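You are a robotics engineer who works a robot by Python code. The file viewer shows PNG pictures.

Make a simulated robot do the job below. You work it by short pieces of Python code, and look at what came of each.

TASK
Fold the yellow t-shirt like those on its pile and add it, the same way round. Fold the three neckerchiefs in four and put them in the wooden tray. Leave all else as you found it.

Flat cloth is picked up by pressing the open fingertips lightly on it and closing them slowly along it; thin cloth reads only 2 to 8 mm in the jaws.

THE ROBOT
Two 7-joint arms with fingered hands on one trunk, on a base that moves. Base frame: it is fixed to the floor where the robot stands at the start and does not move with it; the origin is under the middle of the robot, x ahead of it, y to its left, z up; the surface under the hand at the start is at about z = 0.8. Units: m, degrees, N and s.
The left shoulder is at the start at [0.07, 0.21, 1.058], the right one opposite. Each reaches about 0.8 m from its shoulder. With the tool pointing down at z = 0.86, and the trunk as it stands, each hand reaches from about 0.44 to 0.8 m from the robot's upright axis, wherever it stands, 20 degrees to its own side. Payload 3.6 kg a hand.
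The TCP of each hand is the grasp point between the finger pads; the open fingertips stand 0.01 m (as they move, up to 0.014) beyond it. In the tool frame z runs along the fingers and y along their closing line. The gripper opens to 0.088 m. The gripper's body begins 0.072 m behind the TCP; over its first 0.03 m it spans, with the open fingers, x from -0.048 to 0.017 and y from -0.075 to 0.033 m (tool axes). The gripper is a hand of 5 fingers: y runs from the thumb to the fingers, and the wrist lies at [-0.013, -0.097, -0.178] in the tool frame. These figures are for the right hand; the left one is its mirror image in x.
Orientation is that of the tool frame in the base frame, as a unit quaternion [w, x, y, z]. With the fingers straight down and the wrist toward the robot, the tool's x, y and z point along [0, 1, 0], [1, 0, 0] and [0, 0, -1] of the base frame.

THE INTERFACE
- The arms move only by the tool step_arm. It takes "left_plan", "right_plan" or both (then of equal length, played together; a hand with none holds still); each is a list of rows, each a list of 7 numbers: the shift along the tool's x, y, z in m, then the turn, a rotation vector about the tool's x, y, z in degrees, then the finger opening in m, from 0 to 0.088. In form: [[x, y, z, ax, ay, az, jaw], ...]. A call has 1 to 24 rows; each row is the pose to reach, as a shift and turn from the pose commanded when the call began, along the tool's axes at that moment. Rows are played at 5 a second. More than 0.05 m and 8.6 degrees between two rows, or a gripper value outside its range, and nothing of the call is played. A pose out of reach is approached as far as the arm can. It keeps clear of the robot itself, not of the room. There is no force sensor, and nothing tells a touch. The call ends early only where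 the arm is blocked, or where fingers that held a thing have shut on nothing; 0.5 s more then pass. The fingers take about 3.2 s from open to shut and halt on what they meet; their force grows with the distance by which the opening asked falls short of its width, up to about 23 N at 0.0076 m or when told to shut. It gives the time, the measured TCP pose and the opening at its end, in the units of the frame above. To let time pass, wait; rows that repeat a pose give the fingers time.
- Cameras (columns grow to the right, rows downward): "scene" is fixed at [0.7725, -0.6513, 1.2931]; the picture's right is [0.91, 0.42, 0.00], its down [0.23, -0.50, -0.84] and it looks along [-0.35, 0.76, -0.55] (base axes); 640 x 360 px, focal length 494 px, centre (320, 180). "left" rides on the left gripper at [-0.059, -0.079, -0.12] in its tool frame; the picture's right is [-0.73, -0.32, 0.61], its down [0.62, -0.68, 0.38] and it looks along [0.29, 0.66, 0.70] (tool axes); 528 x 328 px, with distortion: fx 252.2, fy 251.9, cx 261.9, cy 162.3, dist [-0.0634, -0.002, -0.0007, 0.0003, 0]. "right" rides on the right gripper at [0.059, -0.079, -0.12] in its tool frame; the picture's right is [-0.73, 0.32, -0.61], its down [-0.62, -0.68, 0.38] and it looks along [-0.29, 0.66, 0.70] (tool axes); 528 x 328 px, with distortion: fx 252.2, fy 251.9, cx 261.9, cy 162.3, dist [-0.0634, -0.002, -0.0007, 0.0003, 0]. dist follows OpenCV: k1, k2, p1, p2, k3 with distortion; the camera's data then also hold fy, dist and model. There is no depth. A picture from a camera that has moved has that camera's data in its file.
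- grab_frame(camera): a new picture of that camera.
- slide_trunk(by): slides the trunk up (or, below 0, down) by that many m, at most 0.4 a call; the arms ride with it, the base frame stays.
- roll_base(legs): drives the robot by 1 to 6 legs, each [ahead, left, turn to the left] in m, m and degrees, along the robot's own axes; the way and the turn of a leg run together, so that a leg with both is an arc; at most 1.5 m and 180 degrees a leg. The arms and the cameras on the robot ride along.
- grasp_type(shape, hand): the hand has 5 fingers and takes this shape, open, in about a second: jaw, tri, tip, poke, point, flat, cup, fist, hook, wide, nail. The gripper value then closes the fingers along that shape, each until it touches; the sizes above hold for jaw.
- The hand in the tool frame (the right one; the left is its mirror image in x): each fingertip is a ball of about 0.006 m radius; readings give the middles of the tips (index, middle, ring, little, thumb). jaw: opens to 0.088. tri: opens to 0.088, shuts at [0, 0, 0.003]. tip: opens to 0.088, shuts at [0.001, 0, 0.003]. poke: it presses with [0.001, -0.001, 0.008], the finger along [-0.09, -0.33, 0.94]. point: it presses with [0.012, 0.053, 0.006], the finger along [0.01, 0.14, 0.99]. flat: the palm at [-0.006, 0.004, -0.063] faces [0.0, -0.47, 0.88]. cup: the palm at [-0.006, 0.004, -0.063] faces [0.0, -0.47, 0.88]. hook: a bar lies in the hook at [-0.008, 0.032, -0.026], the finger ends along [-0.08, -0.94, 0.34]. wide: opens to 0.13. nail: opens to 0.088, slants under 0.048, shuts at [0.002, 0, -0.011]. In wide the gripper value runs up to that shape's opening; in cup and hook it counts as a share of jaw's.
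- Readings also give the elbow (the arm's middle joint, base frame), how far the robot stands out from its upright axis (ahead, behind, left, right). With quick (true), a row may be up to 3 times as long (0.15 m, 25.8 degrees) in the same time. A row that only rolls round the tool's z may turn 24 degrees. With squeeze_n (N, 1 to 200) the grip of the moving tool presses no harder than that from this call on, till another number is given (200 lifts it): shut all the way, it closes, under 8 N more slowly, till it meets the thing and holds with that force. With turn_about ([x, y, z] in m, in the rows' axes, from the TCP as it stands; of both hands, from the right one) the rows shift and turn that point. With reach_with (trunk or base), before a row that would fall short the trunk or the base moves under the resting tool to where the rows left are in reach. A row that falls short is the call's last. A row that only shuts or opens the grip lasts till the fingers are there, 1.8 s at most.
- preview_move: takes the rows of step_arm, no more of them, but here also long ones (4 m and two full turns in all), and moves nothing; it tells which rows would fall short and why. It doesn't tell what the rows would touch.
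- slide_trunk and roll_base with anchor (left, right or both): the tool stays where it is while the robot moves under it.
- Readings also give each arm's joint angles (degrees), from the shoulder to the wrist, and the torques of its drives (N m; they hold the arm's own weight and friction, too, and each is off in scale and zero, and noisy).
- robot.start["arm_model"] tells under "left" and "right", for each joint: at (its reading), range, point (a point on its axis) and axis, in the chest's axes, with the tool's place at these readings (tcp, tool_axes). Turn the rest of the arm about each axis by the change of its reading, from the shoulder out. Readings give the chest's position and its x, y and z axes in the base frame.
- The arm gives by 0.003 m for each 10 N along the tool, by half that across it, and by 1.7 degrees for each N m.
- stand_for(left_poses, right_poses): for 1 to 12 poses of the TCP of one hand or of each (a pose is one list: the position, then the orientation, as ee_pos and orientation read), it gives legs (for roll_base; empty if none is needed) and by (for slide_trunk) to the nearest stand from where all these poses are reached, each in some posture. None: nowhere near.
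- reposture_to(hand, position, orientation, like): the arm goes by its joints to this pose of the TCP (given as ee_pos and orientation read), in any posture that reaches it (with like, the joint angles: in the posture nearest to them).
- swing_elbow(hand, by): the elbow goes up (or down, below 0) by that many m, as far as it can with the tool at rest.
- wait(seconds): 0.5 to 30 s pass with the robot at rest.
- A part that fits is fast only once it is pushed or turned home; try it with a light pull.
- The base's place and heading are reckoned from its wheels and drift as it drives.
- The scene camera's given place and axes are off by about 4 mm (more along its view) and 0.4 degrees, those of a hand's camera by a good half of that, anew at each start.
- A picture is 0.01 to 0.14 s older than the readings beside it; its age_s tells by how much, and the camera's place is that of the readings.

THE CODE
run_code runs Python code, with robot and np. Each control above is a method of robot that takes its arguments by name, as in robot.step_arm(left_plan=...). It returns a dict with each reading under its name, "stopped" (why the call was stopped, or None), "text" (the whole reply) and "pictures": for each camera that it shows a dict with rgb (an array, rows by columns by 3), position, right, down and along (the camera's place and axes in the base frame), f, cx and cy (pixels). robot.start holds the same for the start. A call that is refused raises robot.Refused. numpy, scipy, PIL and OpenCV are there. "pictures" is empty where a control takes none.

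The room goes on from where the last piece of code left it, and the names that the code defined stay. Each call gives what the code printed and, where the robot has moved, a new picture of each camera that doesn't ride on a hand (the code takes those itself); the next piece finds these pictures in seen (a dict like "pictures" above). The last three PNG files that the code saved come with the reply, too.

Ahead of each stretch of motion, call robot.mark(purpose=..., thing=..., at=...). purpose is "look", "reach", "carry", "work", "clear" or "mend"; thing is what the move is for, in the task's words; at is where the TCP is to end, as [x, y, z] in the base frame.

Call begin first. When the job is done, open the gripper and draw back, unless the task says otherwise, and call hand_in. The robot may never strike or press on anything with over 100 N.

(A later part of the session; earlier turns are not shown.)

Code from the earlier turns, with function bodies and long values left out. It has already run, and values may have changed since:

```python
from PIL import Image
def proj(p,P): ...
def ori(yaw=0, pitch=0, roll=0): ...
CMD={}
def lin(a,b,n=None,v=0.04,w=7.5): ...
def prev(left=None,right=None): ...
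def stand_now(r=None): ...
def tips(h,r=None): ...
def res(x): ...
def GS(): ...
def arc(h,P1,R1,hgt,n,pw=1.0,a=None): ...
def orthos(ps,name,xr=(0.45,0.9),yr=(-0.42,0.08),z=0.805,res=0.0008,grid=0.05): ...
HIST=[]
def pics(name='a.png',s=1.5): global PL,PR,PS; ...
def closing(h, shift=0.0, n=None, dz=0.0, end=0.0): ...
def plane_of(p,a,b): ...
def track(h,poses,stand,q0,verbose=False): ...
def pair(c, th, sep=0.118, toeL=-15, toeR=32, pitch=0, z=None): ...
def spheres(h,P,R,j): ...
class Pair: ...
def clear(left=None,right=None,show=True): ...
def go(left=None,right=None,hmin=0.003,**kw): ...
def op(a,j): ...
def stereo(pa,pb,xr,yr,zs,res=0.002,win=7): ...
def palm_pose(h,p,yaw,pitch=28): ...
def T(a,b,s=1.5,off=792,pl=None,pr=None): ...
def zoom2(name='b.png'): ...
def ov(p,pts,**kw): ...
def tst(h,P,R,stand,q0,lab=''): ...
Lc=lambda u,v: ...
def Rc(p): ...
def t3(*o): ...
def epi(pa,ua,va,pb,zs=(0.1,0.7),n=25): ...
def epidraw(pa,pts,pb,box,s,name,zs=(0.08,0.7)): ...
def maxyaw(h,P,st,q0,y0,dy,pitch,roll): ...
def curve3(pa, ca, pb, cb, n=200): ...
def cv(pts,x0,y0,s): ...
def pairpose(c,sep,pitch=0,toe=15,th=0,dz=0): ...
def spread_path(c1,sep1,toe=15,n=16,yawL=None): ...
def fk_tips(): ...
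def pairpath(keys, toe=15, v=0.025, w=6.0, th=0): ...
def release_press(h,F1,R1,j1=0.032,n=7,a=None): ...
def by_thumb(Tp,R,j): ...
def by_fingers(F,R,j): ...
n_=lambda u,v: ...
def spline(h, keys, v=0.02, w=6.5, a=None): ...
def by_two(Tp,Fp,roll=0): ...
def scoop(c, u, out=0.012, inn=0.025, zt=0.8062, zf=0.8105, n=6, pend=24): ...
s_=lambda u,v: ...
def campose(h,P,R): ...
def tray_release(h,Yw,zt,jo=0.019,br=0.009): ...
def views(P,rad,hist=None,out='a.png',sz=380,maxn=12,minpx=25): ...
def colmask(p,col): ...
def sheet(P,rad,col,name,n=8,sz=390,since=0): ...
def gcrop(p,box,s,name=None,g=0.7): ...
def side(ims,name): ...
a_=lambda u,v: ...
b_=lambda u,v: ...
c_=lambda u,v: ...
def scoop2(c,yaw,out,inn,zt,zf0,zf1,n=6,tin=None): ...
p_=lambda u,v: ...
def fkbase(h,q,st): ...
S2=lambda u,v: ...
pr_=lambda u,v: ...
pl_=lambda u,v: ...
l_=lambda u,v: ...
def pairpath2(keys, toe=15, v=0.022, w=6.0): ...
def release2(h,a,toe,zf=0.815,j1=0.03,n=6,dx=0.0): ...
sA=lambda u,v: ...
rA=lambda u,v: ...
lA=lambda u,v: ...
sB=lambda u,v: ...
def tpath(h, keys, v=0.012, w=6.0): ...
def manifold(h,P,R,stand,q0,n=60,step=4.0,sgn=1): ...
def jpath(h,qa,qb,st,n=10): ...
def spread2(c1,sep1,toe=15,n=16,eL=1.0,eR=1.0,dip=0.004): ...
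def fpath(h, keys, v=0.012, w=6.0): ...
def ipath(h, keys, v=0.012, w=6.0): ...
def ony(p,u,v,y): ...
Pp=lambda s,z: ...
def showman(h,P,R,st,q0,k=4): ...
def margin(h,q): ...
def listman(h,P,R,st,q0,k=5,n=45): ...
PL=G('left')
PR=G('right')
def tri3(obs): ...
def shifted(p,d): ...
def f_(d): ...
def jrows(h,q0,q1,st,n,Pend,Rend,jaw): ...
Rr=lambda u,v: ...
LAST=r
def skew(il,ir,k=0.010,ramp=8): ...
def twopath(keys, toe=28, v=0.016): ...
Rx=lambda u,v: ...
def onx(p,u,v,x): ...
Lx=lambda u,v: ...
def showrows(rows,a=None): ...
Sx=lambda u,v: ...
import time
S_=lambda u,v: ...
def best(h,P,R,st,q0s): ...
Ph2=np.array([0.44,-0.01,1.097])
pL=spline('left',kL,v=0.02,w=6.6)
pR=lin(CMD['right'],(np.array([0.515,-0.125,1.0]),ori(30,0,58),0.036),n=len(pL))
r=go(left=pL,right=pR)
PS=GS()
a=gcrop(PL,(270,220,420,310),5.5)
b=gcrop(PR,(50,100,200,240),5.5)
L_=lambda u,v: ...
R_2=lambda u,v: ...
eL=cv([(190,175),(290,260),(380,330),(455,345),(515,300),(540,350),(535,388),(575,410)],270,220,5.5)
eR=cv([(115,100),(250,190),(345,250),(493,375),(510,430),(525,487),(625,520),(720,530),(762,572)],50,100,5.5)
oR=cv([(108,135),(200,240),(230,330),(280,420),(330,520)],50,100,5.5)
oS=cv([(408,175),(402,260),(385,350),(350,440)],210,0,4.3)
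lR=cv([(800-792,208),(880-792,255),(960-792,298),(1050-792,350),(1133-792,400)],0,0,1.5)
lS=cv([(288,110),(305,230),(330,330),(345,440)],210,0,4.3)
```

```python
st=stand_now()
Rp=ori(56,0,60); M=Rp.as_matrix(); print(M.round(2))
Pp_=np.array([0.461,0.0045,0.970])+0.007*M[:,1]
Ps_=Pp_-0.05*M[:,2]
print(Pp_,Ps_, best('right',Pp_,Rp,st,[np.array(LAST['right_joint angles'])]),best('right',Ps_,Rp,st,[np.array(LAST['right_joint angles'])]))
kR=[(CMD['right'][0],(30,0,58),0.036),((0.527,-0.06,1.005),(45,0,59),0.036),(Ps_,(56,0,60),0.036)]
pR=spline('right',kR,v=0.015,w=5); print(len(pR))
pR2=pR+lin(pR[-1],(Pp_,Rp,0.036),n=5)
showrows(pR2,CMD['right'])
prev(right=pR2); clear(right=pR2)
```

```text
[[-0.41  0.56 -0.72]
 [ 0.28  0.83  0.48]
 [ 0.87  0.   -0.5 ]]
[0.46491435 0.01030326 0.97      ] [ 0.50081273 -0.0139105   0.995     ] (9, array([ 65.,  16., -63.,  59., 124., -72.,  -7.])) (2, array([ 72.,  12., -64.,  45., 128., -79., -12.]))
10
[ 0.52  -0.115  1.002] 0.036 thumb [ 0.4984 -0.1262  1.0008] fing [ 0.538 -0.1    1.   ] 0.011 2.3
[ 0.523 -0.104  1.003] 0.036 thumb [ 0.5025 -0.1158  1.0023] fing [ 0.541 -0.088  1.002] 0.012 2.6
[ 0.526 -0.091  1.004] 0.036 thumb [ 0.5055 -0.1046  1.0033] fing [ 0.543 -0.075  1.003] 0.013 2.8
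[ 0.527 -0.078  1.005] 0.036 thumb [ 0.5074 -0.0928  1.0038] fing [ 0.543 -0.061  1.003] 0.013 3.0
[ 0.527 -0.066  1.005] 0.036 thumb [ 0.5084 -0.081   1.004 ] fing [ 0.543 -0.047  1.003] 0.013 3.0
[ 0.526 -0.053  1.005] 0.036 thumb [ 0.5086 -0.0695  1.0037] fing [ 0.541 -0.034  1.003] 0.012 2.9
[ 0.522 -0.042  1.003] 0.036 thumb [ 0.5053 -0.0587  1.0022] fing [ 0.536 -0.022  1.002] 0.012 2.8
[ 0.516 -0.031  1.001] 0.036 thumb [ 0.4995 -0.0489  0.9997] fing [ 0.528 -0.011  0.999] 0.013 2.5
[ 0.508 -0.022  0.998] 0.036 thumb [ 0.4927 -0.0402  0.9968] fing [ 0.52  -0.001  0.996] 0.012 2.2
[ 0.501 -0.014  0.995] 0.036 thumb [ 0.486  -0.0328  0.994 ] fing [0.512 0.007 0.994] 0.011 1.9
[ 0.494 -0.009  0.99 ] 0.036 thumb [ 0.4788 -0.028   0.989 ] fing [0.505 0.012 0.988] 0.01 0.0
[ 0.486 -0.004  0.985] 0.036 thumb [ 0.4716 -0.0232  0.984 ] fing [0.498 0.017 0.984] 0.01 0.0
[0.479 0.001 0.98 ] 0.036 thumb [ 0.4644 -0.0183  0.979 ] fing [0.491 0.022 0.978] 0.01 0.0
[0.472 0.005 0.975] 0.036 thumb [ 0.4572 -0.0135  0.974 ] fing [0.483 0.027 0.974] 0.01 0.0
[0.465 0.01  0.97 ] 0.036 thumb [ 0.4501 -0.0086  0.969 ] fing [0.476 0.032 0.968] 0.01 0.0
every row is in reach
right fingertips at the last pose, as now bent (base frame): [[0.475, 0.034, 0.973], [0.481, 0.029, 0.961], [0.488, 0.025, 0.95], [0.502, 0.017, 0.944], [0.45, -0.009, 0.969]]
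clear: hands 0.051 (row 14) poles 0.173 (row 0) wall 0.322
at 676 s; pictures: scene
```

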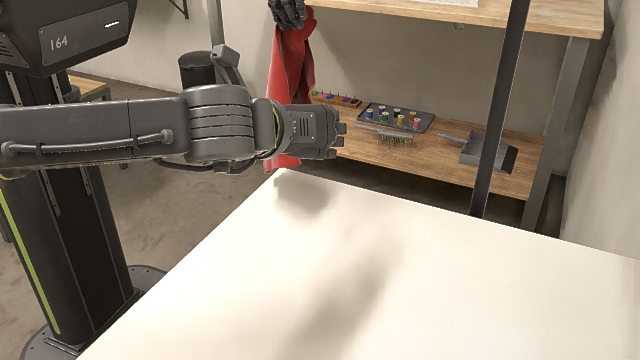

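```python
robot.mark(purpose='mend',thing='red neckerchief (regrip its corner)',at=Pp_.round(3).tolist())
r=go(right=pR); print(r['stopped'])
pics('s1.png'); PS=GS()
a=gcrop(PL,(270,200,440,328),5); b=gcrop(PR,(130,120,300,290),4.5)
side([a,b],'z.png')
t=tips('right')
for n,X in [(i,x) for i,x in enumerate(t)]+[('notch',np.array([0.471,-0.0037,0.9884])),('corner',np.array([0.4928,-0.01,0.9473])),('bump',np.array([0.4774,0.001,1.0061]))]:
    print(n,X.round(4),((np.array(proj(PL,X)).ravel()[:2]-[270,200])*5).round(0),((np.array(proj(PR,X)).ravel()[:2]-[130,120])*4.5+[850,0]).round(0))
```

```text
clear: hands 0.084 (row 9) poles 0.173 (row 0) wall 0.322
left [ 0.4399 -0.0092  1.0972] err [-0.1  0.8  0.2] ang 0.4 jaw 0.0 elbow [0.276, 0.319, 1.215] q [101.9, 35.2, -89.3, 87.0, 137.9, -71.0, -77.2]
right [ 0.5015 -0.014   0.9954] err [ 0.7 -0.1  0.4] ang 0.2 jaw 0.0374 elbow [0.31, -0.304, 1.089] q [75.0, 14.4, -72.7, 46.1, 136.0, -76.4, -14.0]
t 679.1 stopped None base [-0.057, -0.0438, -0.2] chest [-0.0516, -0.043, 1.1594]
None
0 [0.5108 0.0099 0.9981] [402. 645.] [1429.  266.]
1 [0.5168 0.0043 0.9859] [407. 650.] [1499.  328.]
2 [0.524  0.0001 0.9756] [409. 667.] [1568.  370.]
3 [ 0.5382 -0.0074  0.9693] [367. 706.] [1679.  392.]
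4 [ 0.4849 -0.0337  0.9944] [286. 349.] [1324.  583.]
notch [ 0.471  -0.0037  0.9884] [466. 369.] [1225.  473.]
corner [ 0.4928 -0.01    0.9473] [520. 472.] [1458.  593.]
bump [0.4774 0.001  1.0061] [410. 415.] [1208.  359.]
at 679 s; pictures: scene, s1.png, z.png
```

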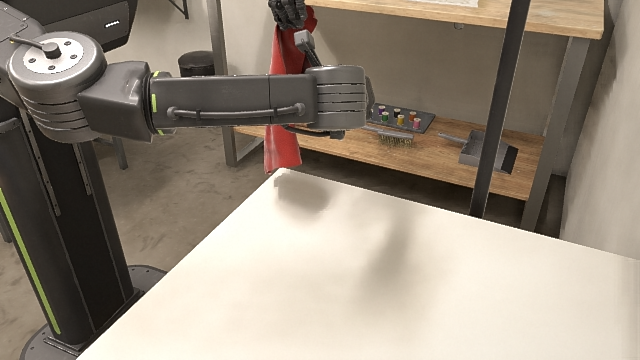

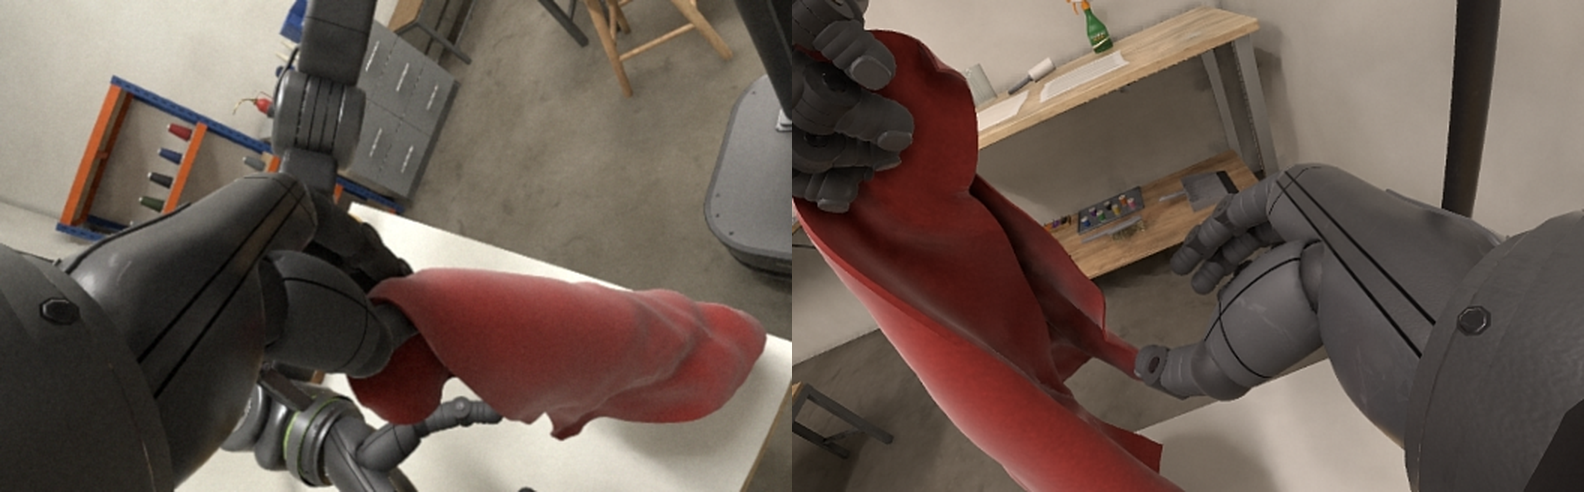

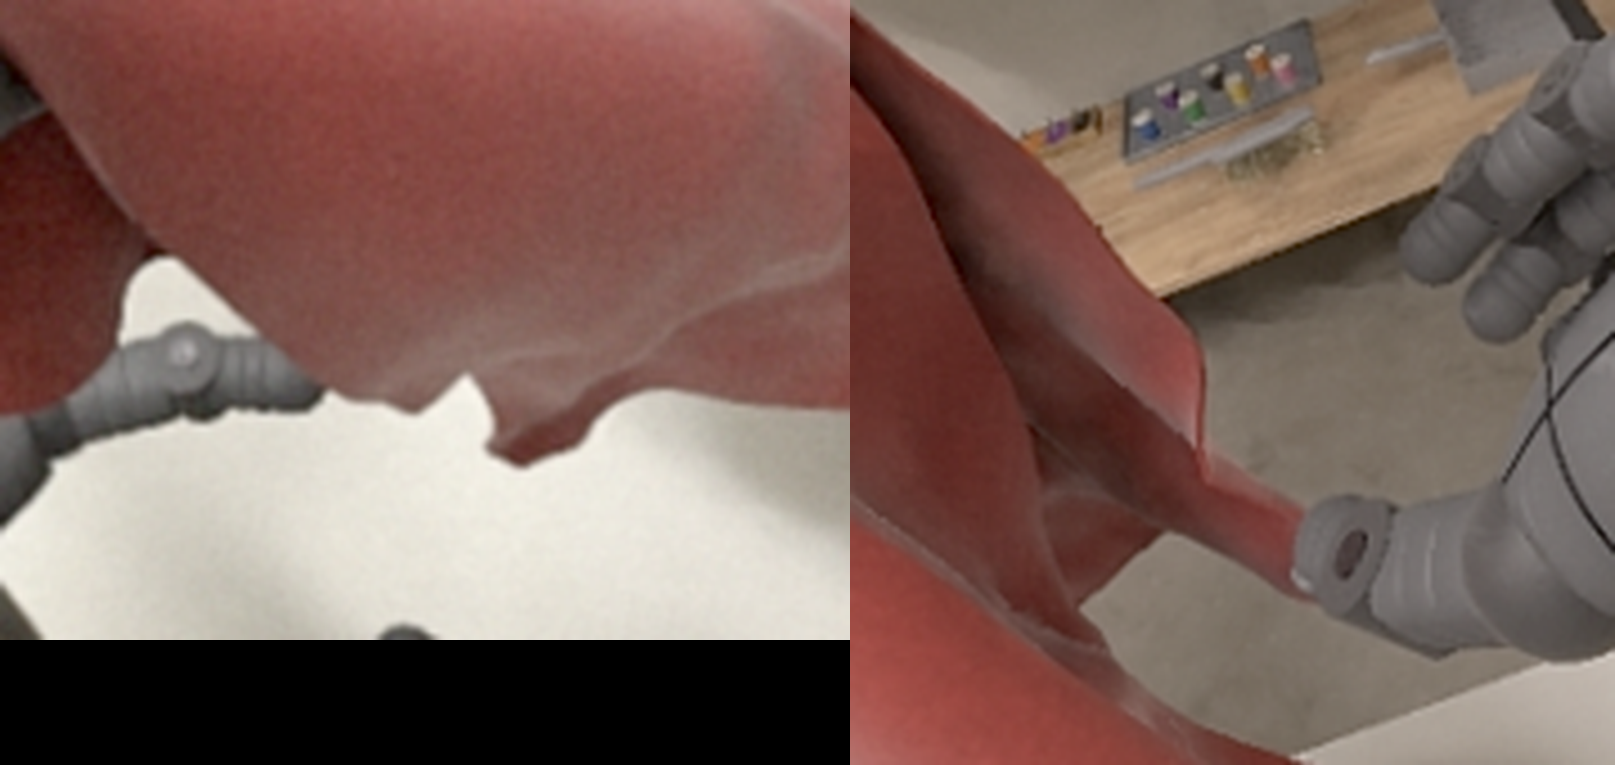

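```python
print(type(HIST),len(HIST))
PRold=HIST[-2][1] if isinstance(HIST[-2],(tuple,list)) else None
print([k for k in (HIST[-2] if isinstance(HIST[-2],dict) else [])], PRold['position'] if PRold else None)
oN=cv([(10,100),(60,170),(115,290),(150,360),(178,420),(190,490),(200,560),(230,605)],130,120,4.5)
oR=cv([(108,135),(200,240),(230,330),(280,420),(330,520)],50,100,5.5)
if PRold: print('other edge',[ (np.round(x[0],3).tolist(),x[1]) for x in curve3(PRold,oR,PR,oN)])
for s in (0.01,0.02,0.03,0.04,0.05):
    X=np.array([0.4849,-0.0337,0.9944])+s*M[:,2]; print(X.round(3),((np.array(proj(PR,X)).ravel()[:2]-[130,120])*4.5+[850,0]).round(0))
N_=lambda u,v:(PR,130+(u-850)/4.5,120+v/4.5)
print('bottom notch',tri3([N_(1165,532),(PL,270+650/5,200+390/5)]))
print('bottom',tri3([N_(1290,595),(PL,270+585/5,200+445/5)]))
```

```text
<class 'list'> 189
[] [ 0.4827 -0.2262  1.1159]
other edge [([0.46, 0.001, 1.065], 0.0037), ([0.458, 0.007, 1.049], 0.0001), ([0.451, 0.014, 1.033], 0.0001), ([0.448, 0.013, 1.016], 0.0001), ([0.443, 0.012, 0.997], 0.0001)]
[ 0.478 -0.029  0.989] [1283.  594.]
[ 0.471 -0.024  0.984] [1247.  603.]
[ 0.463 -0.019  0.979] [1213.  611.]
[ 0.456 -0.014  0.974] [1182.  619.]
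[ 0.449 -0.009  0.969] [1154.  625.]
bottom notch (array([0.4567, 0.0122, 0.9676]), array([0.0066, 0.0066]))
bottom (array([0.4731, 0.    , 0.9553]), array([0.0071, 0.0071]))
at 679 s; pictures: none, as the robot has not moved
```

```python
bL=cv([(520,467),(585,445),(600,415),(650,390),(750,400),(845,408)],270,200,5)
bO=cv([(762,572),(740,605),(665,655),(575,640),(500,610)],50,100,5.5)
bN=cv([(440,595),(380,560),(315,532),(270,570),(232,605)],130,120,4.5)
print('old-L',[ (np.round(x[0],3).tolist(),x[1]) for x in curve3(PRold,bO,PL,bL)])
print('new-L',[ (np.round(x[0],3).tolist(),x[1]) for x in curve3(PR,bN,PL,bL)])
print('old-new',[ (np.round(x[0],3).tolist(),x[1]) for x in curve3(PRold,bO,PR,bN)])
from PIL import ImageDraw
def mark_(p,box,s,pts):
    im=gcrop(p,box,s); im=im if isinstance(im,Image.Image) else Image.fromarray(im); d=ImageDraw.Draw(im)
    for X,c in pts:
        u,v=(np.array(proj(p,np.array(X))).ravel()[:2]-box[:2])*s; d.ellipse([u-6,v-6,u+6,v+6],outline=c,width=3)
    return im
pts=[((0.461,0.0045,0.970),'lime'),((0.477,-0.0045,0.979),'cyan'),((0.4928,-0.01,0.9473),'yellow'),((0.449,-0.009,0.969),'white')]
side([mark_(PRold,(90,140,200,240),5,pts),mark_(PR,(150,180,260,280),5,pts),mark_(PL,(320,220,420,320),5,pts)],'z.png')
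```

```text
old-L [([0.492, -0.01, 0.948], 0.0006), ([0.486, -0.007, 0.942], 0.0), ([0.47, 0.001, 0.938], 0.0), ([0.457, 0.027, 0.936], 0.0), ([0.451, 0.035, 0.948], 0.0018)]
new-L [([0.456, 0.025, 0.92], 0.0015), ([0.461, 0.009, 0.958], 0.0038), ([0.456, 0.012, 0.968], 0.0065), ([0.452, 0.01, 0.969], 0.0111), ([0.449, 0.008, 0.969], 0.0151)]
old-new [([0.484, -0.03, 0.976], 0.0122), ([0.479, -0.019, 0.963], 0.0111), ([0.466, 0.006, 0.939], 0.0051), ([0.459, 0.009, 0.948], 0.0001), ([0.453, 0.01, 0.964], 0.0)]
at 679 s; pictures: z.png
```

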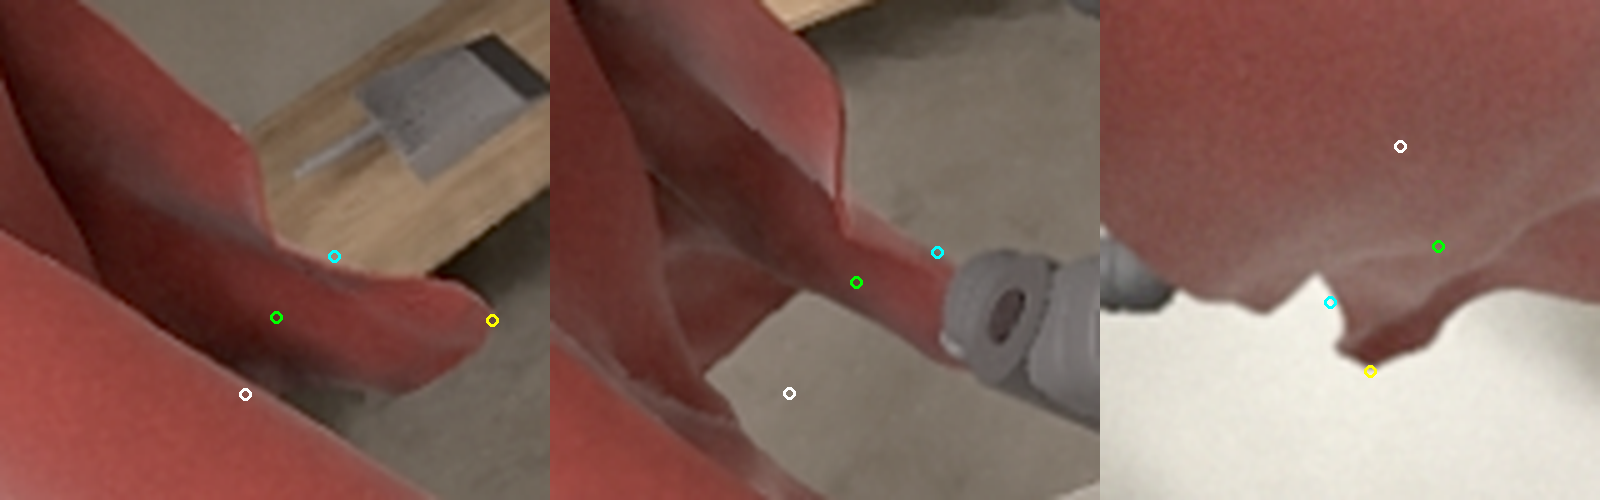

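```python
P1=Pp_-0.001*M[:,2]+0.001*M[:,1]
pin=lin(CMD['right'],(P1,Rp,0.036),n=5)
prev(right=pin)
robot.mark(purpose='mend',thing='red neckerchief (regrip its corner)',at=P1.round(3).tolist())
r=go(right=pin); print(r['stopped'])
pics('s1.png'); PS=GS()
a=gcrop(PL,(290,200,440,328),5); b=gcrop(PR,(160,120,330,290),4.5)
side([a,b],'z.png')
```

```text
every row is in reach
right fingertips at the last pose, as now bent (base frame): [[0.477, 0.034, 0.974], [0.482, 0.03, 0.962], [0.49, 0.026, 0.951], [0.503, 0.017, 0.945], [0.451, -0.009, 0.97]]
clear: hands 0.051 (row 4) poles 0.173 (row 0) wall 0.329
left [ 0.4399 -0.0092  1.0972] err [-0.1  0.8  0.2] ang 0.4 jaw 0.0 elbow [0.276, 0.319, 1.214] q [102.0, 35.1, -89.2, 86.9, 138.0, -71.1, -77.2]
right [0.4667 0.0106 0.971 ] err [ 0.5 -0.   0.5] ang 0.2 jaw 0.0374 elbow [0.301, -0.325, 1.072] q [71.9, 18.4, -76.4, 60.1, 136.3, -66.4, -10.8]
t 680.5 stopped None base [-0.057, -0.0438, -0.2] chest [-0.0517, -0.043, 1.1582]
None
at 680 s; pictures: scene, s1.png, z.png
```

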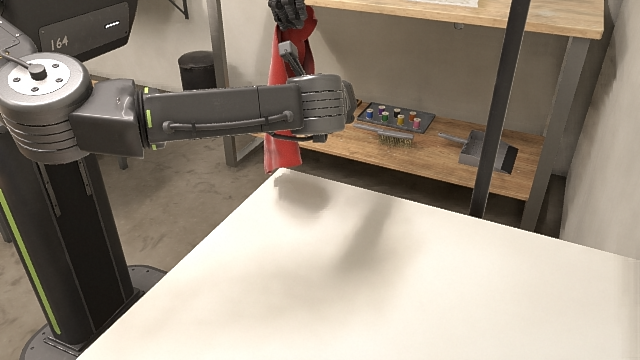

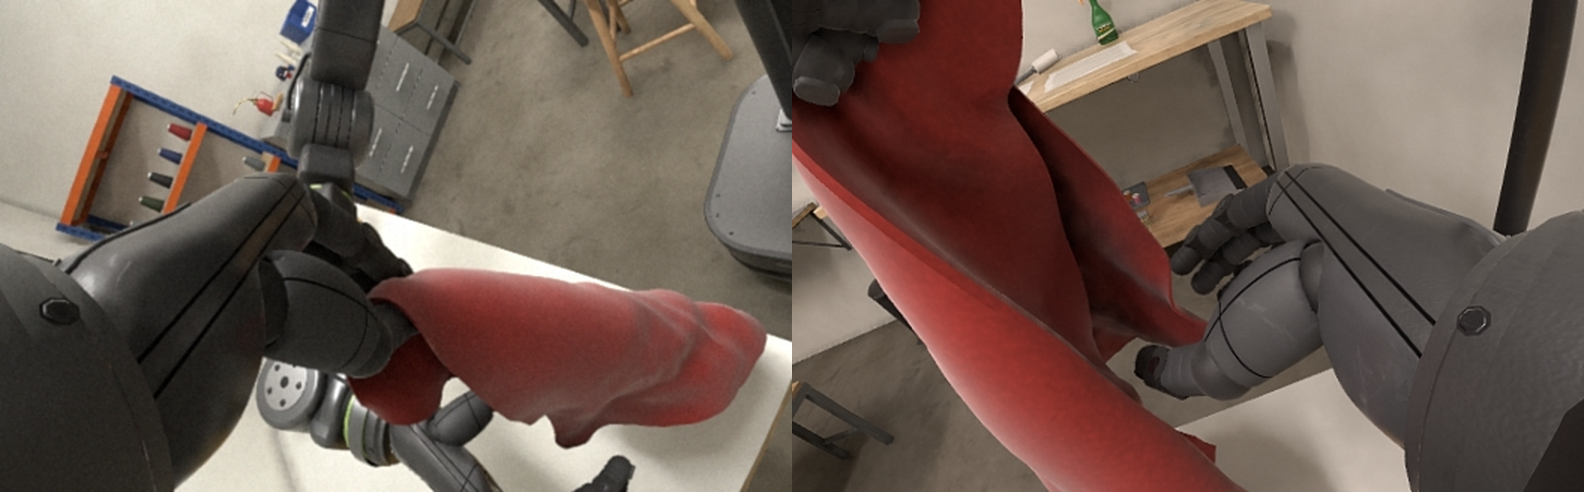

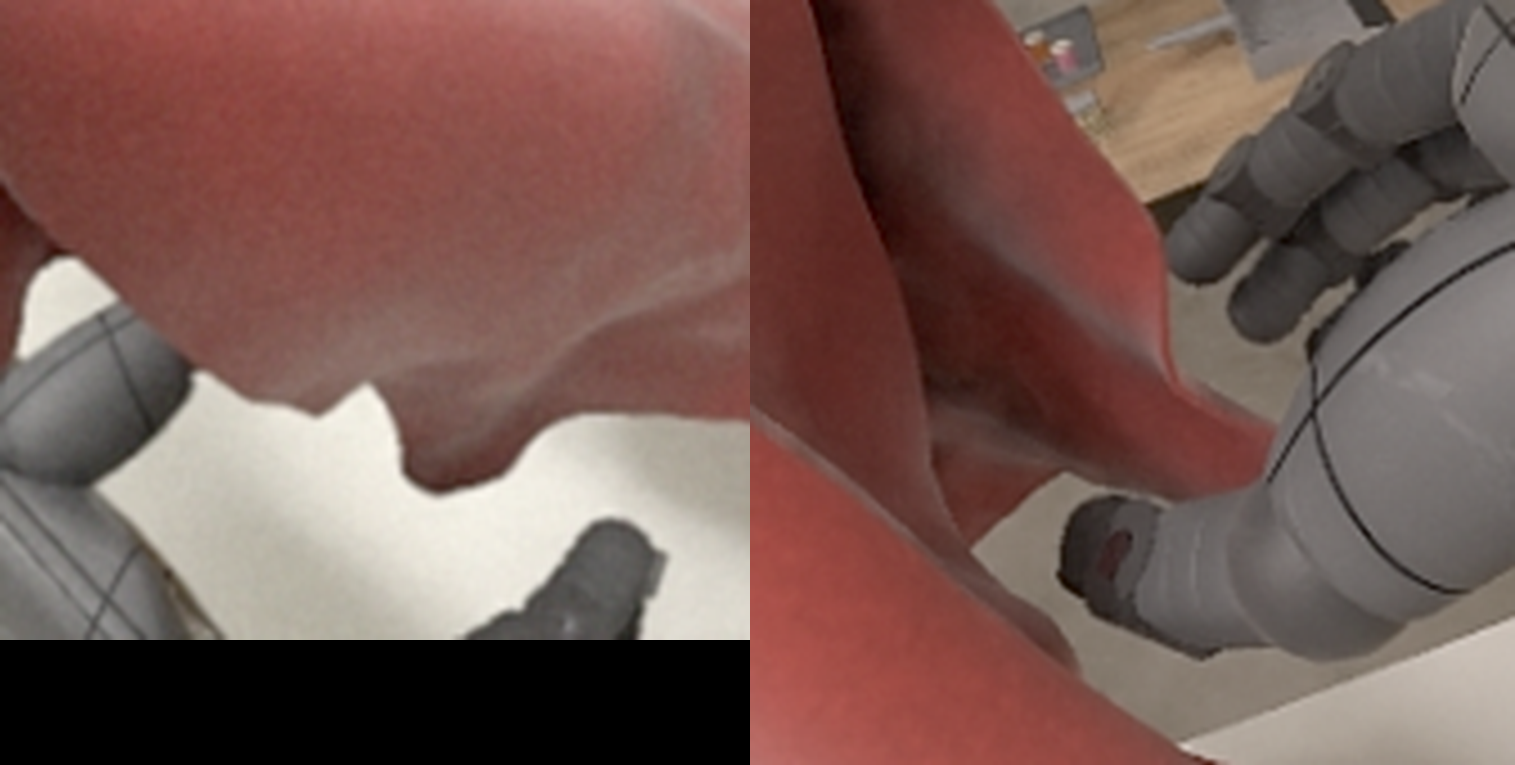

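```python
P2=P1-0.002*M[:,1]+0.001*M[:,2]
pc=lin(CMD['right'],(P2,Rp,0.0),n=8)
robot.mark(purpose='mend',thing='red neckerchief (regrip its corner)',at=P2.round(3).tolist())
r=go(right=pc); print(r['stopped']); print(r['right_fingertips'])
pics('s1.png'); PS=GS()
a=gcrop(PL,(290,200,440,328),5); b=gcrop(PR,(160,120,330,290),4.5)
side([a,b],'z.png'); print(np.linalg.norm(CMD['left'][0]-CMD['right'][0]))
```

```text
clear: hands 0.051 (row 0) poles 0.173 (row 0) wall 0.357
left [ 0.4399 -0.0093  1.0972] err [-0.1  0.7  0.2] ang 0.4 jaw 0.0 elbow [0.276, 0.319, 1.214] q [102.0, 35.1, -89.2, 86.9, 138.0, -71.1, -77.2]
right [0.4648 0.0099 0.9709] err [0.4 0.4 0.9] ang 0.2 jaw 0.0046 elbow [0.3, -0.327, 1.071] q [71.7, 18.9, -76.3, 61.0, 136.1, -66.1, -10.5]
t 684.0 stopped None base [-0.057, -0.0438, -0.2] chest [-0.0517, -0.0431, 1.1582]
None
[[0.0081, 0.0063, 0.0019], [-0.0086, 0.0061, 0.0012], [-0.0232, 0.0037, -0.0001], [-0.0351, 0.0046, -0.0094], [0.0027, 0.0007, -0.0009]]
0.1307723944466079
at 684 s; pictures: scene, s1.png, z.png
```

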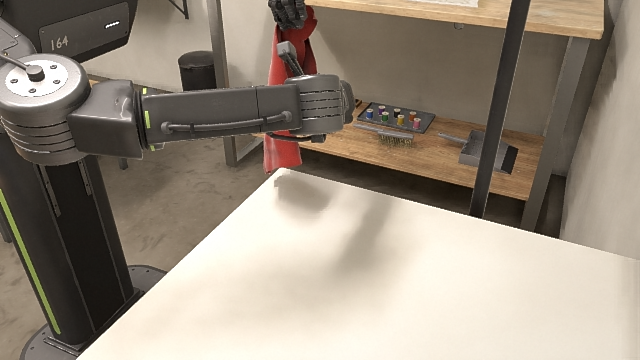

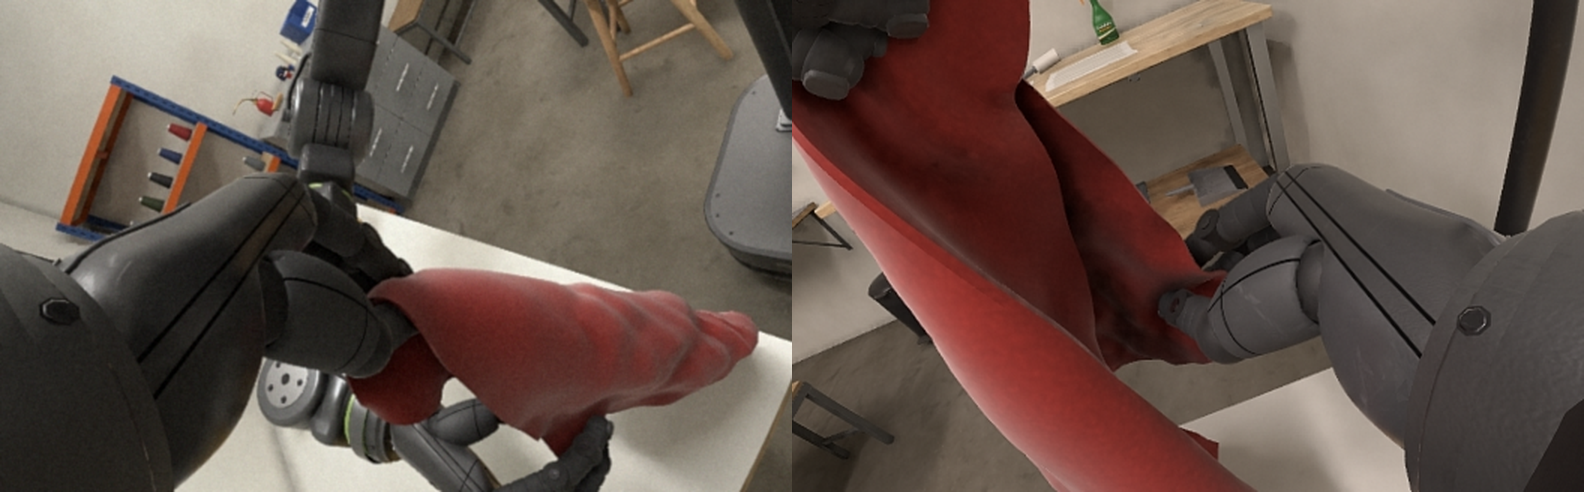

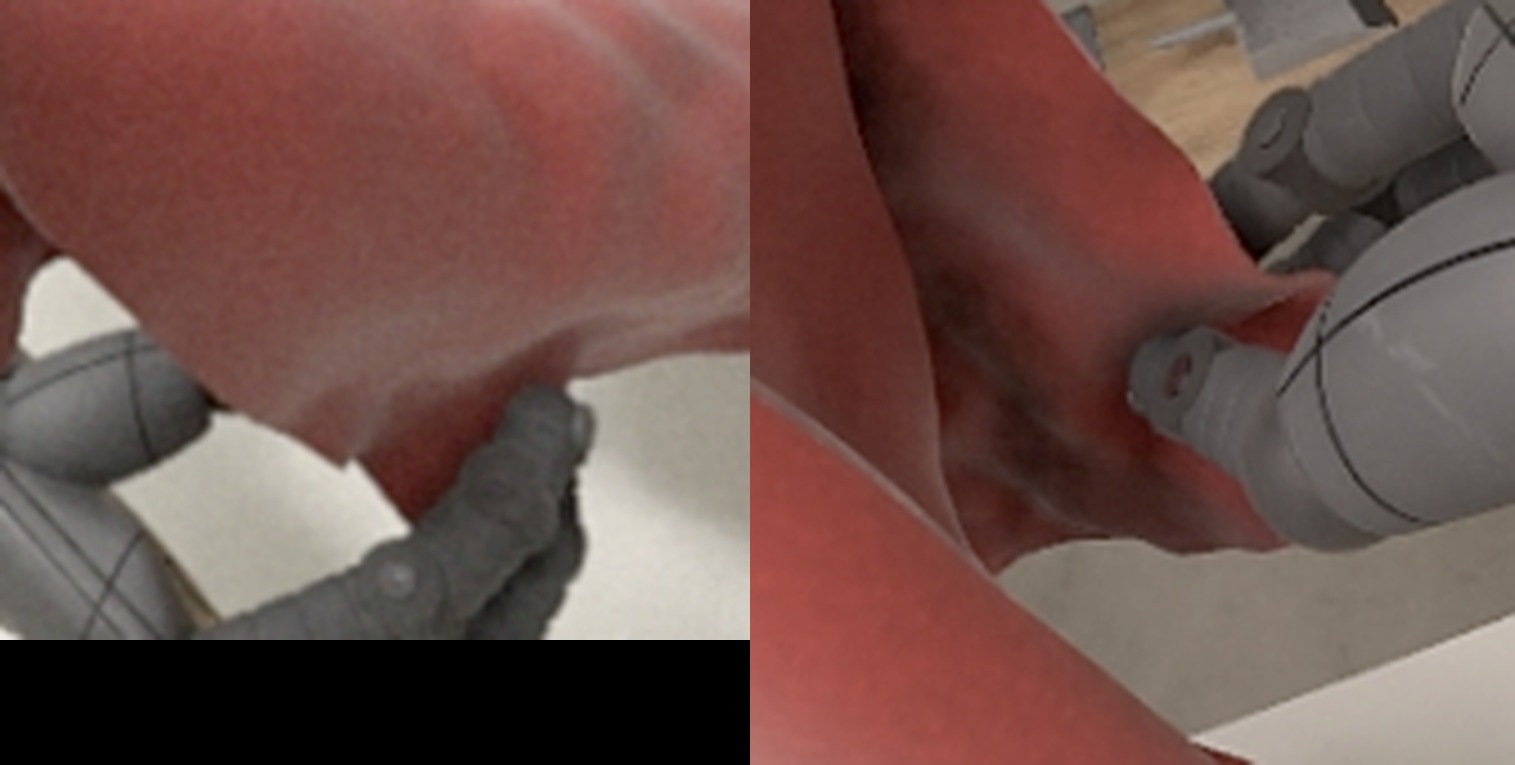

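```python
st=stand_now(); qL0=np.array(LAST['left_joint angles'])
for P in [(0.48,0.03,1.11),(0.53,0.05,1.11)]:
  for yaw in (-50,-75,-100):
    for pit,rol in ((-20,50),(-35,50),(-20,65),(-35,65),(-50,35)):
        b=best('left',P,ori(yaw,pit,rol),st,[qL0,[110,40,-100,110,60,-60,0],[100,45,-90,110,90,-40,-30]])
        g=ori(yaw,pit,rol).inv().apply([0,0,-1])
        print(P,(yaw,pit,rol),b,'g in tool',g.round(2))
```

```text
(0.48, 0.03, 1.11) (-50, -20, 50) (11, array([ 131.,   20., -117.,  109.,   75.,  -70.,   16.])) g in tool [-0.72  0.34  0.6 ]
(0.48, 0.03, 1.11) (-50, -35, 50) (8, array([ 133.,   11., -121.,   99.,   90.,  -73.,    1.])) g in tool [-0.63  0.57  0.53]
(0.48, 0.03, 1.11) (-50, -20, 65) (8, array([ 133.,   16., -122.,  116.,   61.,  -73.,   22.])) g in tool [-0.85  0.34  0.4 ]
(0.48, 0.03, 1.11) (-50, -35, 65) (8, array([ 135.,   10., -124.,  108.,   76.,  -73.,    6.])) g in tool [-0.74  0.57  0.35]
(0.48, 0.03, 1.11) (-50, -50, 35) (0, array([ 132.,   -1., -131.,   76.,  117.,  -81.,  -17.])) g in tool [-0.37  0.77  0.53]
(0.48, 0.03, 1.11) (-75, -20, 50) (17, array([ 119.,   35., -103.,  116.,   68.,  -64.,  -10.])) g in tool [-0.72  0.34  0.6 ]
(0.48, 0.03, 1.11) (-75, -35, 50) (13, array([ 127.,   25., -112.,  110.,   79.,  -68.,  -18.])) g in tool [-0.63  0.57  0.53]
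(0.48, 0.03, 1.11) (-75, -20, 65) (15, array([ 115.,   38., -103.,  125.,   48.,  -66.,   -7.])) g in tool [-0.85  0.34  0.4 ]
(0.48, 0.03, 1.11) (-75, -35, 65) (13, array([ 124.,   29., -111.,  120.,   60.,  -68.,  -15.])) g in tool [-0.74  0.57  0.35]
(0.48, 0.03, 1.11) (-75, -50, 35) (5, array([ 131.,   10., -121.,   91.,  104.,  -76.,  -29.])) g in tool [-0.37  0.77  0.53]
(0.48, 0.03, 1.11) (-100, -20, 50) (26, array([106.,  45., -90., 116.,  80., -55., -47.])) g in tool [-0.72  0.34  0.6 ]
(0.48, 0.03, 1.11) (-100, -35, 50) (19, array([116.,  38., -99., 115.,  79., -62., -47.])) g in tool [-0.63  0.57  0.53]
(0.48, 0.03, 1.11) (-100, -20, 65) (20, array([ 98.,  51., -86., 124.,  63., -48., -47.])) g in tool [-0.85  0.34  0.4 ]
(0.48, 0.03, 1.11) (-100, -35, 65) (21, array([107.,  45., -93., 123.,  63., -57., -51.])) g in tool [-0.74  0.57  0.35]
(0.48, 0.03, 1.11) (-100, -50, 35) (10, array([ 128.,   21., -114.,  102.,   95.,  -71.,  -47.])) g in tool [-0.37  0.77  0.53]
(0.53, 0.05, 1.11) (-50, -20, 50) (12, array([ 124.,   22., -115.,  100.,   72.,  -69.,    7.])) g in tool [-0.72  0.34  0.6 ]
(0.53, 0.05, 1.11) (-50, -35, 50) (8, array([ 127.,   13., -121.,   89.,   86.,  -73.,   -7.])) g in tool [-0.63  0.57  0.53]
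(0.53, 0.05, 1.11) (-50, -20, 65) (9, array([ 125.,   21., -119.,  108.,   56.,  -72.,   12.])) g in tool [-0.85  0.34  0.4 ]
(0.53, 0.05, 1.11) (-50, -35, 65) (9, array([ 128.,   14., -122.,  100.,   71.,  -72.,   -3.])) g in tool [-0.74  0.57  0.35]
(0.53, 0.05, 1.11) (-50, -50, 35) (0, array([ 127.,   -3., -135.,   63.,  117.,  -81.,  -26.])) g in tool [-0.37  0.77  0.53]
(0.53, 0.05, 1.11) (-75, -20, 50) (19, array([ 113.,   36., -100.,  107.,   69.,  -62.,  -21.])) g in tool [-0.72  0.34  0.6 ]
(0.53, 0.05, 1.11) (-75, -35, 50) (14, array([ 121.,   27., -109.,  100.,   77.,  -67.,  -28.])) g in tool [-0.63  0.57  0.53]
(0.53, 0.05, 1.11) (-75, -20, 65) (19, array([107.,  40., -97., 116.,  48., -62., -19.])) g in tool [-0.85  0.34  0.4 ]
(0.53, 0.05, 1.11) (-75, -35, 65) (15, array([ 116.,   33., -107.,  111.,   58.,  -66.,  -26.])) g in tool [-0.74  0.57  0.35]
(0.53, 0.05, 1.11) (-75, -50, 35) (5, array([ 126.,   10., -121.,   80.,  101.,  -76.,  -38.])) g in tool [-0.37  0.77  0.53]
(0.53, 0.05, 1.11) (-100, -20, 50) (27, array([103.,  44., -88., 105.,  85., -54., -59.])) g in tool [-0.72  0.34  0.6 ]
(0.53, 0.05, 1.11) (-100, -35, 50) (20, array([111.,  38., -97., 104.,  81., -61., -58.])) g in tool [-0.63  0.57  0.53]
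(0.53, 0.05, 1.11) (-100, -20, 65) (31, array([ 95.,  50., -84., 113.,  70., -45., -60.])) g in tool [-0.85  0.34  0.4 ]
(0.53, 0.05, 1.11) (-100, -35, 65) (27, array([102.,  45., -90., 113.,  67., -54., -63.])) g in tool [-0.74  0.57  0.35]
(0.53, 0.05, 1.11) (-100, -50, 35) (10, array([ 123.,   21., -113.,   91.,   94.,  -71.,  -57.])) g in tool [-0.37  0.77  0.53]
at 684 s; pictures: none, as the robot has not moved
```

```python
c=CMD['right']
op_=lin(c,(c[0]+0.003*M[:,1]-0.004*M[:,2],c[1],0.030),n=4)
b1=(c[0]+0.003*M[:,1]-0.055*M[:,2],Rp,0.036)
bk=lin(op_[-1],b1,n=4)
kR=[(b1[0],(56,0,60),0.036),((0.528,-0.07,1.0),(38,0,59),0.036),((0.50,-0.155,0.99),(0,0,58),0.038)]
tail=spline('right',kR,v=0.02,w=5.5)
Ph3=np.array([0.485,0.03,1.115])
kL=[(CMD['left'][0],(-122,8,14),0),((0.462,0.012,1.108),(-104,-12,38),0),(Ph3,(-80,-30,62),0)]
pL=spline('left',kL,v=0.02,w=6.0); print(len(tail),len(pL))
while len(tail)<len(pL): tail.append(tail[-1])
while len(pL)<len(tail): pL.append(pL[-1])
prev(right=op_+bk); clear(left=[CMD['left']]*8+pL,right=op_+bk+tail)
prev(left=([CMD['left']]*8+pL)[:24],right=(op_+bk+tail)[:24])
robot.mark(purpose='mend',thing='red neckerchief (let go of the twisted corner)',at=b1[0].round(3).tolist())
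r=go(right=op_+bk); print(r['stopped'])
pics('s1.png')
```

```text
13 15
every row is in reach
right fingertips at the last pose, as now bent (base frame): [[0.505, -0.006, 1.004], [0.512, -0.012, 0.99], [0.518, -0.018, 0.978], [0.531, -0.025, 0.972], [0.507, -0.014, 1.0]]
clear: hands 0.052 (row 0) poles 0.171 (row 7) wall 0.317
every row is in reach
left fingertips at the last pose, as now bent (base frame): [[0.486, 0.026, 1.106], [0.49, 0.03, 1.122], [0.497, 0.023, 1.133], [0.496, 0.013, 1.145], [0.482, 0.029, 1.111]]
right fingertips at the last pose, as now bent (base frame): [[0.506, -0.149, 0.996], [0.506, -0.159, 0.982], [0.504, -0.167, 0.971], [0.505, -0.182, 0.965], [0.501, -0.155, 0.993]]
clear: hands 0.052 (row 0) poles 0.171 (row 7) wall 0.317
left [ 0.44   -0.0092  1.0971] err [0.  0.8 0.1] ang 0.4 jaw 0.0 elbow [0.276, 0.319, 1.214] q [102.0, 35.1, -89.2, 87.0, 138.0, -71.1, -77.1]
right [ 0.5063 -0.0146  0.9975] err [0.8 0.1 0. ] ang 0.2 jaw 0.0347 elbow [0.312, -0.298, 1.093] q [76.1, 13.4, -73.6, 43.5, 137.2, -77.5, -14.9]
t 686.1 stopped None base [-0.057, -0.0438, -0.2] chest [-0.0515, -0.0429, 1.1582]
None
at 687 s; pictures: scene, s1.png
```

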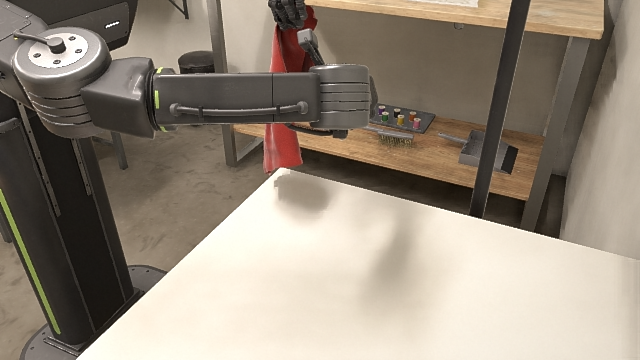

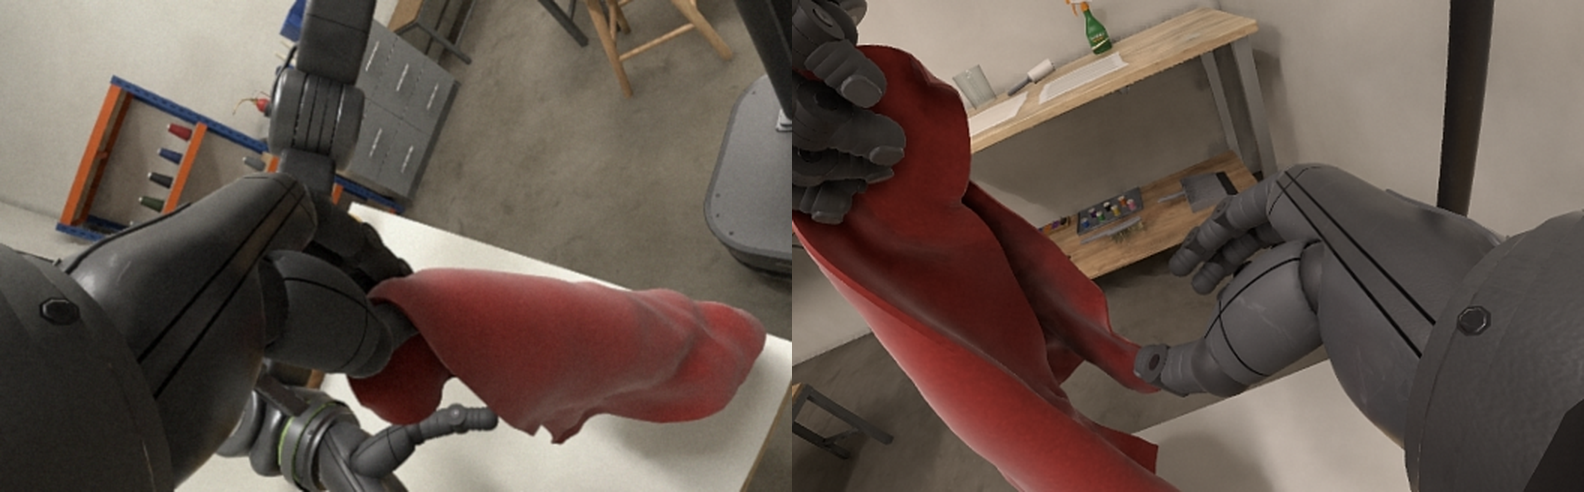

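```python
tail=spline('right',kR,v=0.02,w=5.5); pL=spline('left',kL,v=0.02,w=6.0)
pL=[CMD['left']]*2+pL
while len(tail)<len(pL): tail.append(tail[-1])
prev(left=pL,right=tail)
robot.mark(purpose='mend',thing='red neckerchief (tilt the holder to unwind its free edge)',at=Ph3.tolist())
r=go(left=pL,right=tail); print(r['stopped'])
time.sleep(2.0)
pics('s1.png'); PS=GS()
gcrop(PS,(220,0,400,220),4.3,'z2.png')
```

```text
every row is in reach
left fingertips at the last pose, as now bent (base frame): [[0.486, 0.026, 1.106], [0.49, 0.03, 1.122], [0.497, 0.023, 1.133], [0.496, 0.013, 1.145], [0.482, 0.029, 1.111]]
right fingertips at the last pose, as now bent (base frame): [[0.524, -0.15, 0.993], [0.524, -0.157, 0.98], [0.524, -0.167, 0.971], [0.526, -0.182, 0.965], [0.476, -0.152, 0.989]]
clear: hands 0.096 (row 0) poles 0.173 (row 0) wall 0.325
left [0.4854 0.0299 1.1153] err [ 0.4 -0.1  0.3] ang 0.1 jaw 0.0 elbow [0.242, 0.314, 1.305] q [125.0, 33.8, -111.2, 120.4, 61.7, -60.4, -17.3]
right [ 0.5007 -0.1548  0.9904] err [0.7 0.2 0.4] ang 0.2 jaw 0.036 elbow [0.196, -0.503, 1.16] q [93.7, 58.9, -110.1, 107.9, 80.6, -8.3, 75.4]
t 691.3 stopped None base [-0.057, -0.0438, -0.2] chest [-0.0525, -0.0441, 1.1583]
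None
at 693 s; pictures: scene, s1.png, z2.png
```

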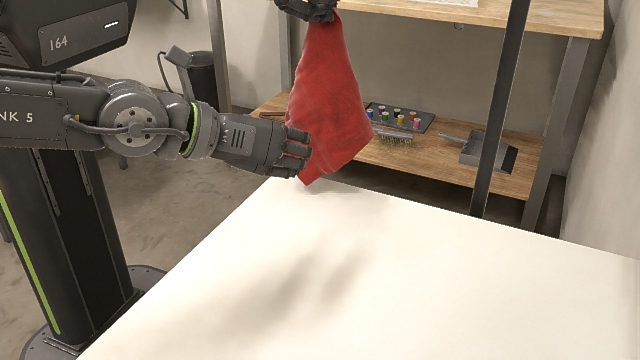

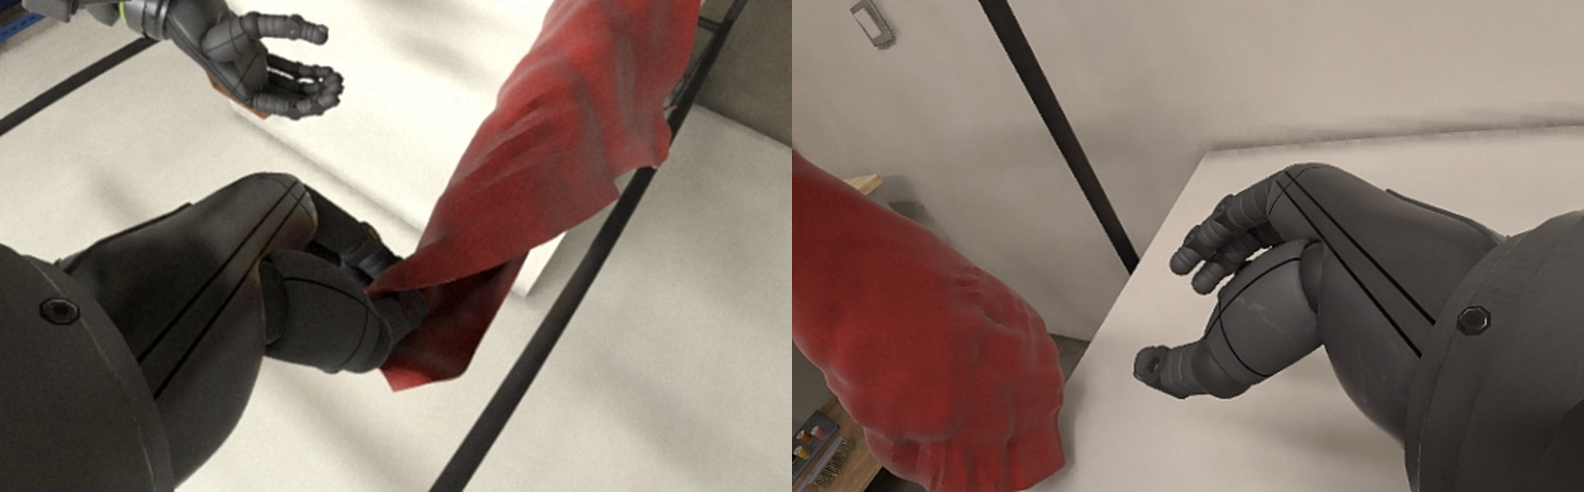

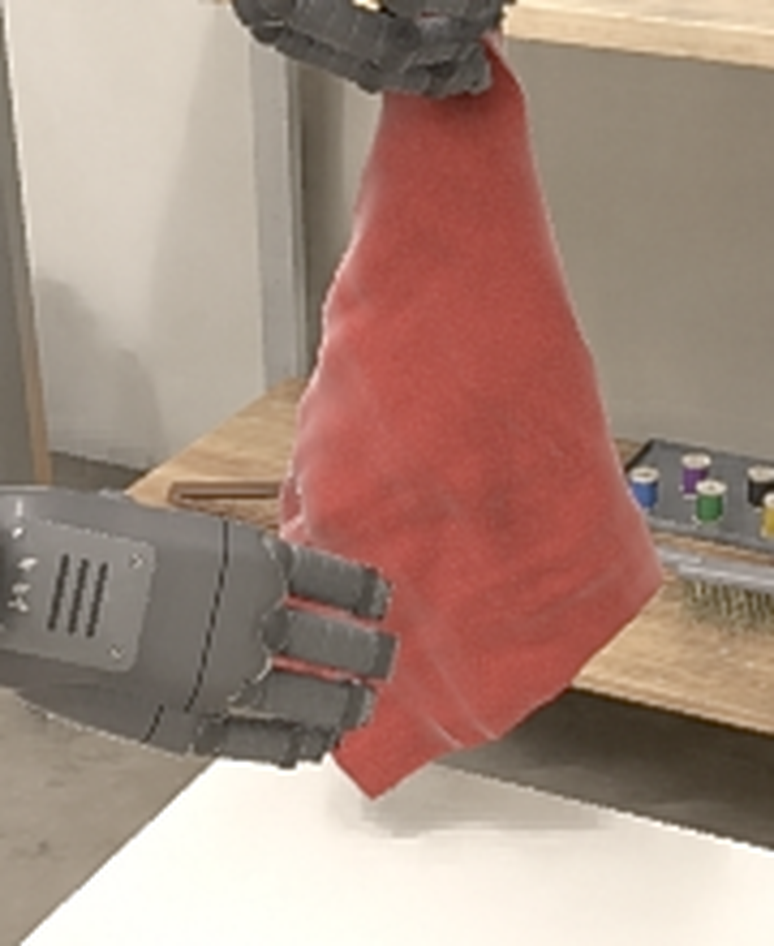

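```python
pics('s1.png'); PS=GS()
a=gcrop(PL,(330,0,490,190),4.6); b=gcrop(PR,(0,150,200,328),4.4)
side([a,b],'z.png')
print(PL['position'],PR['position'])
```

```text
[0.3433 0.0719 1.1597] [ 0.4216 -0.2253  1.1055]
at 693 s; pictures: s1.png, z.png
```

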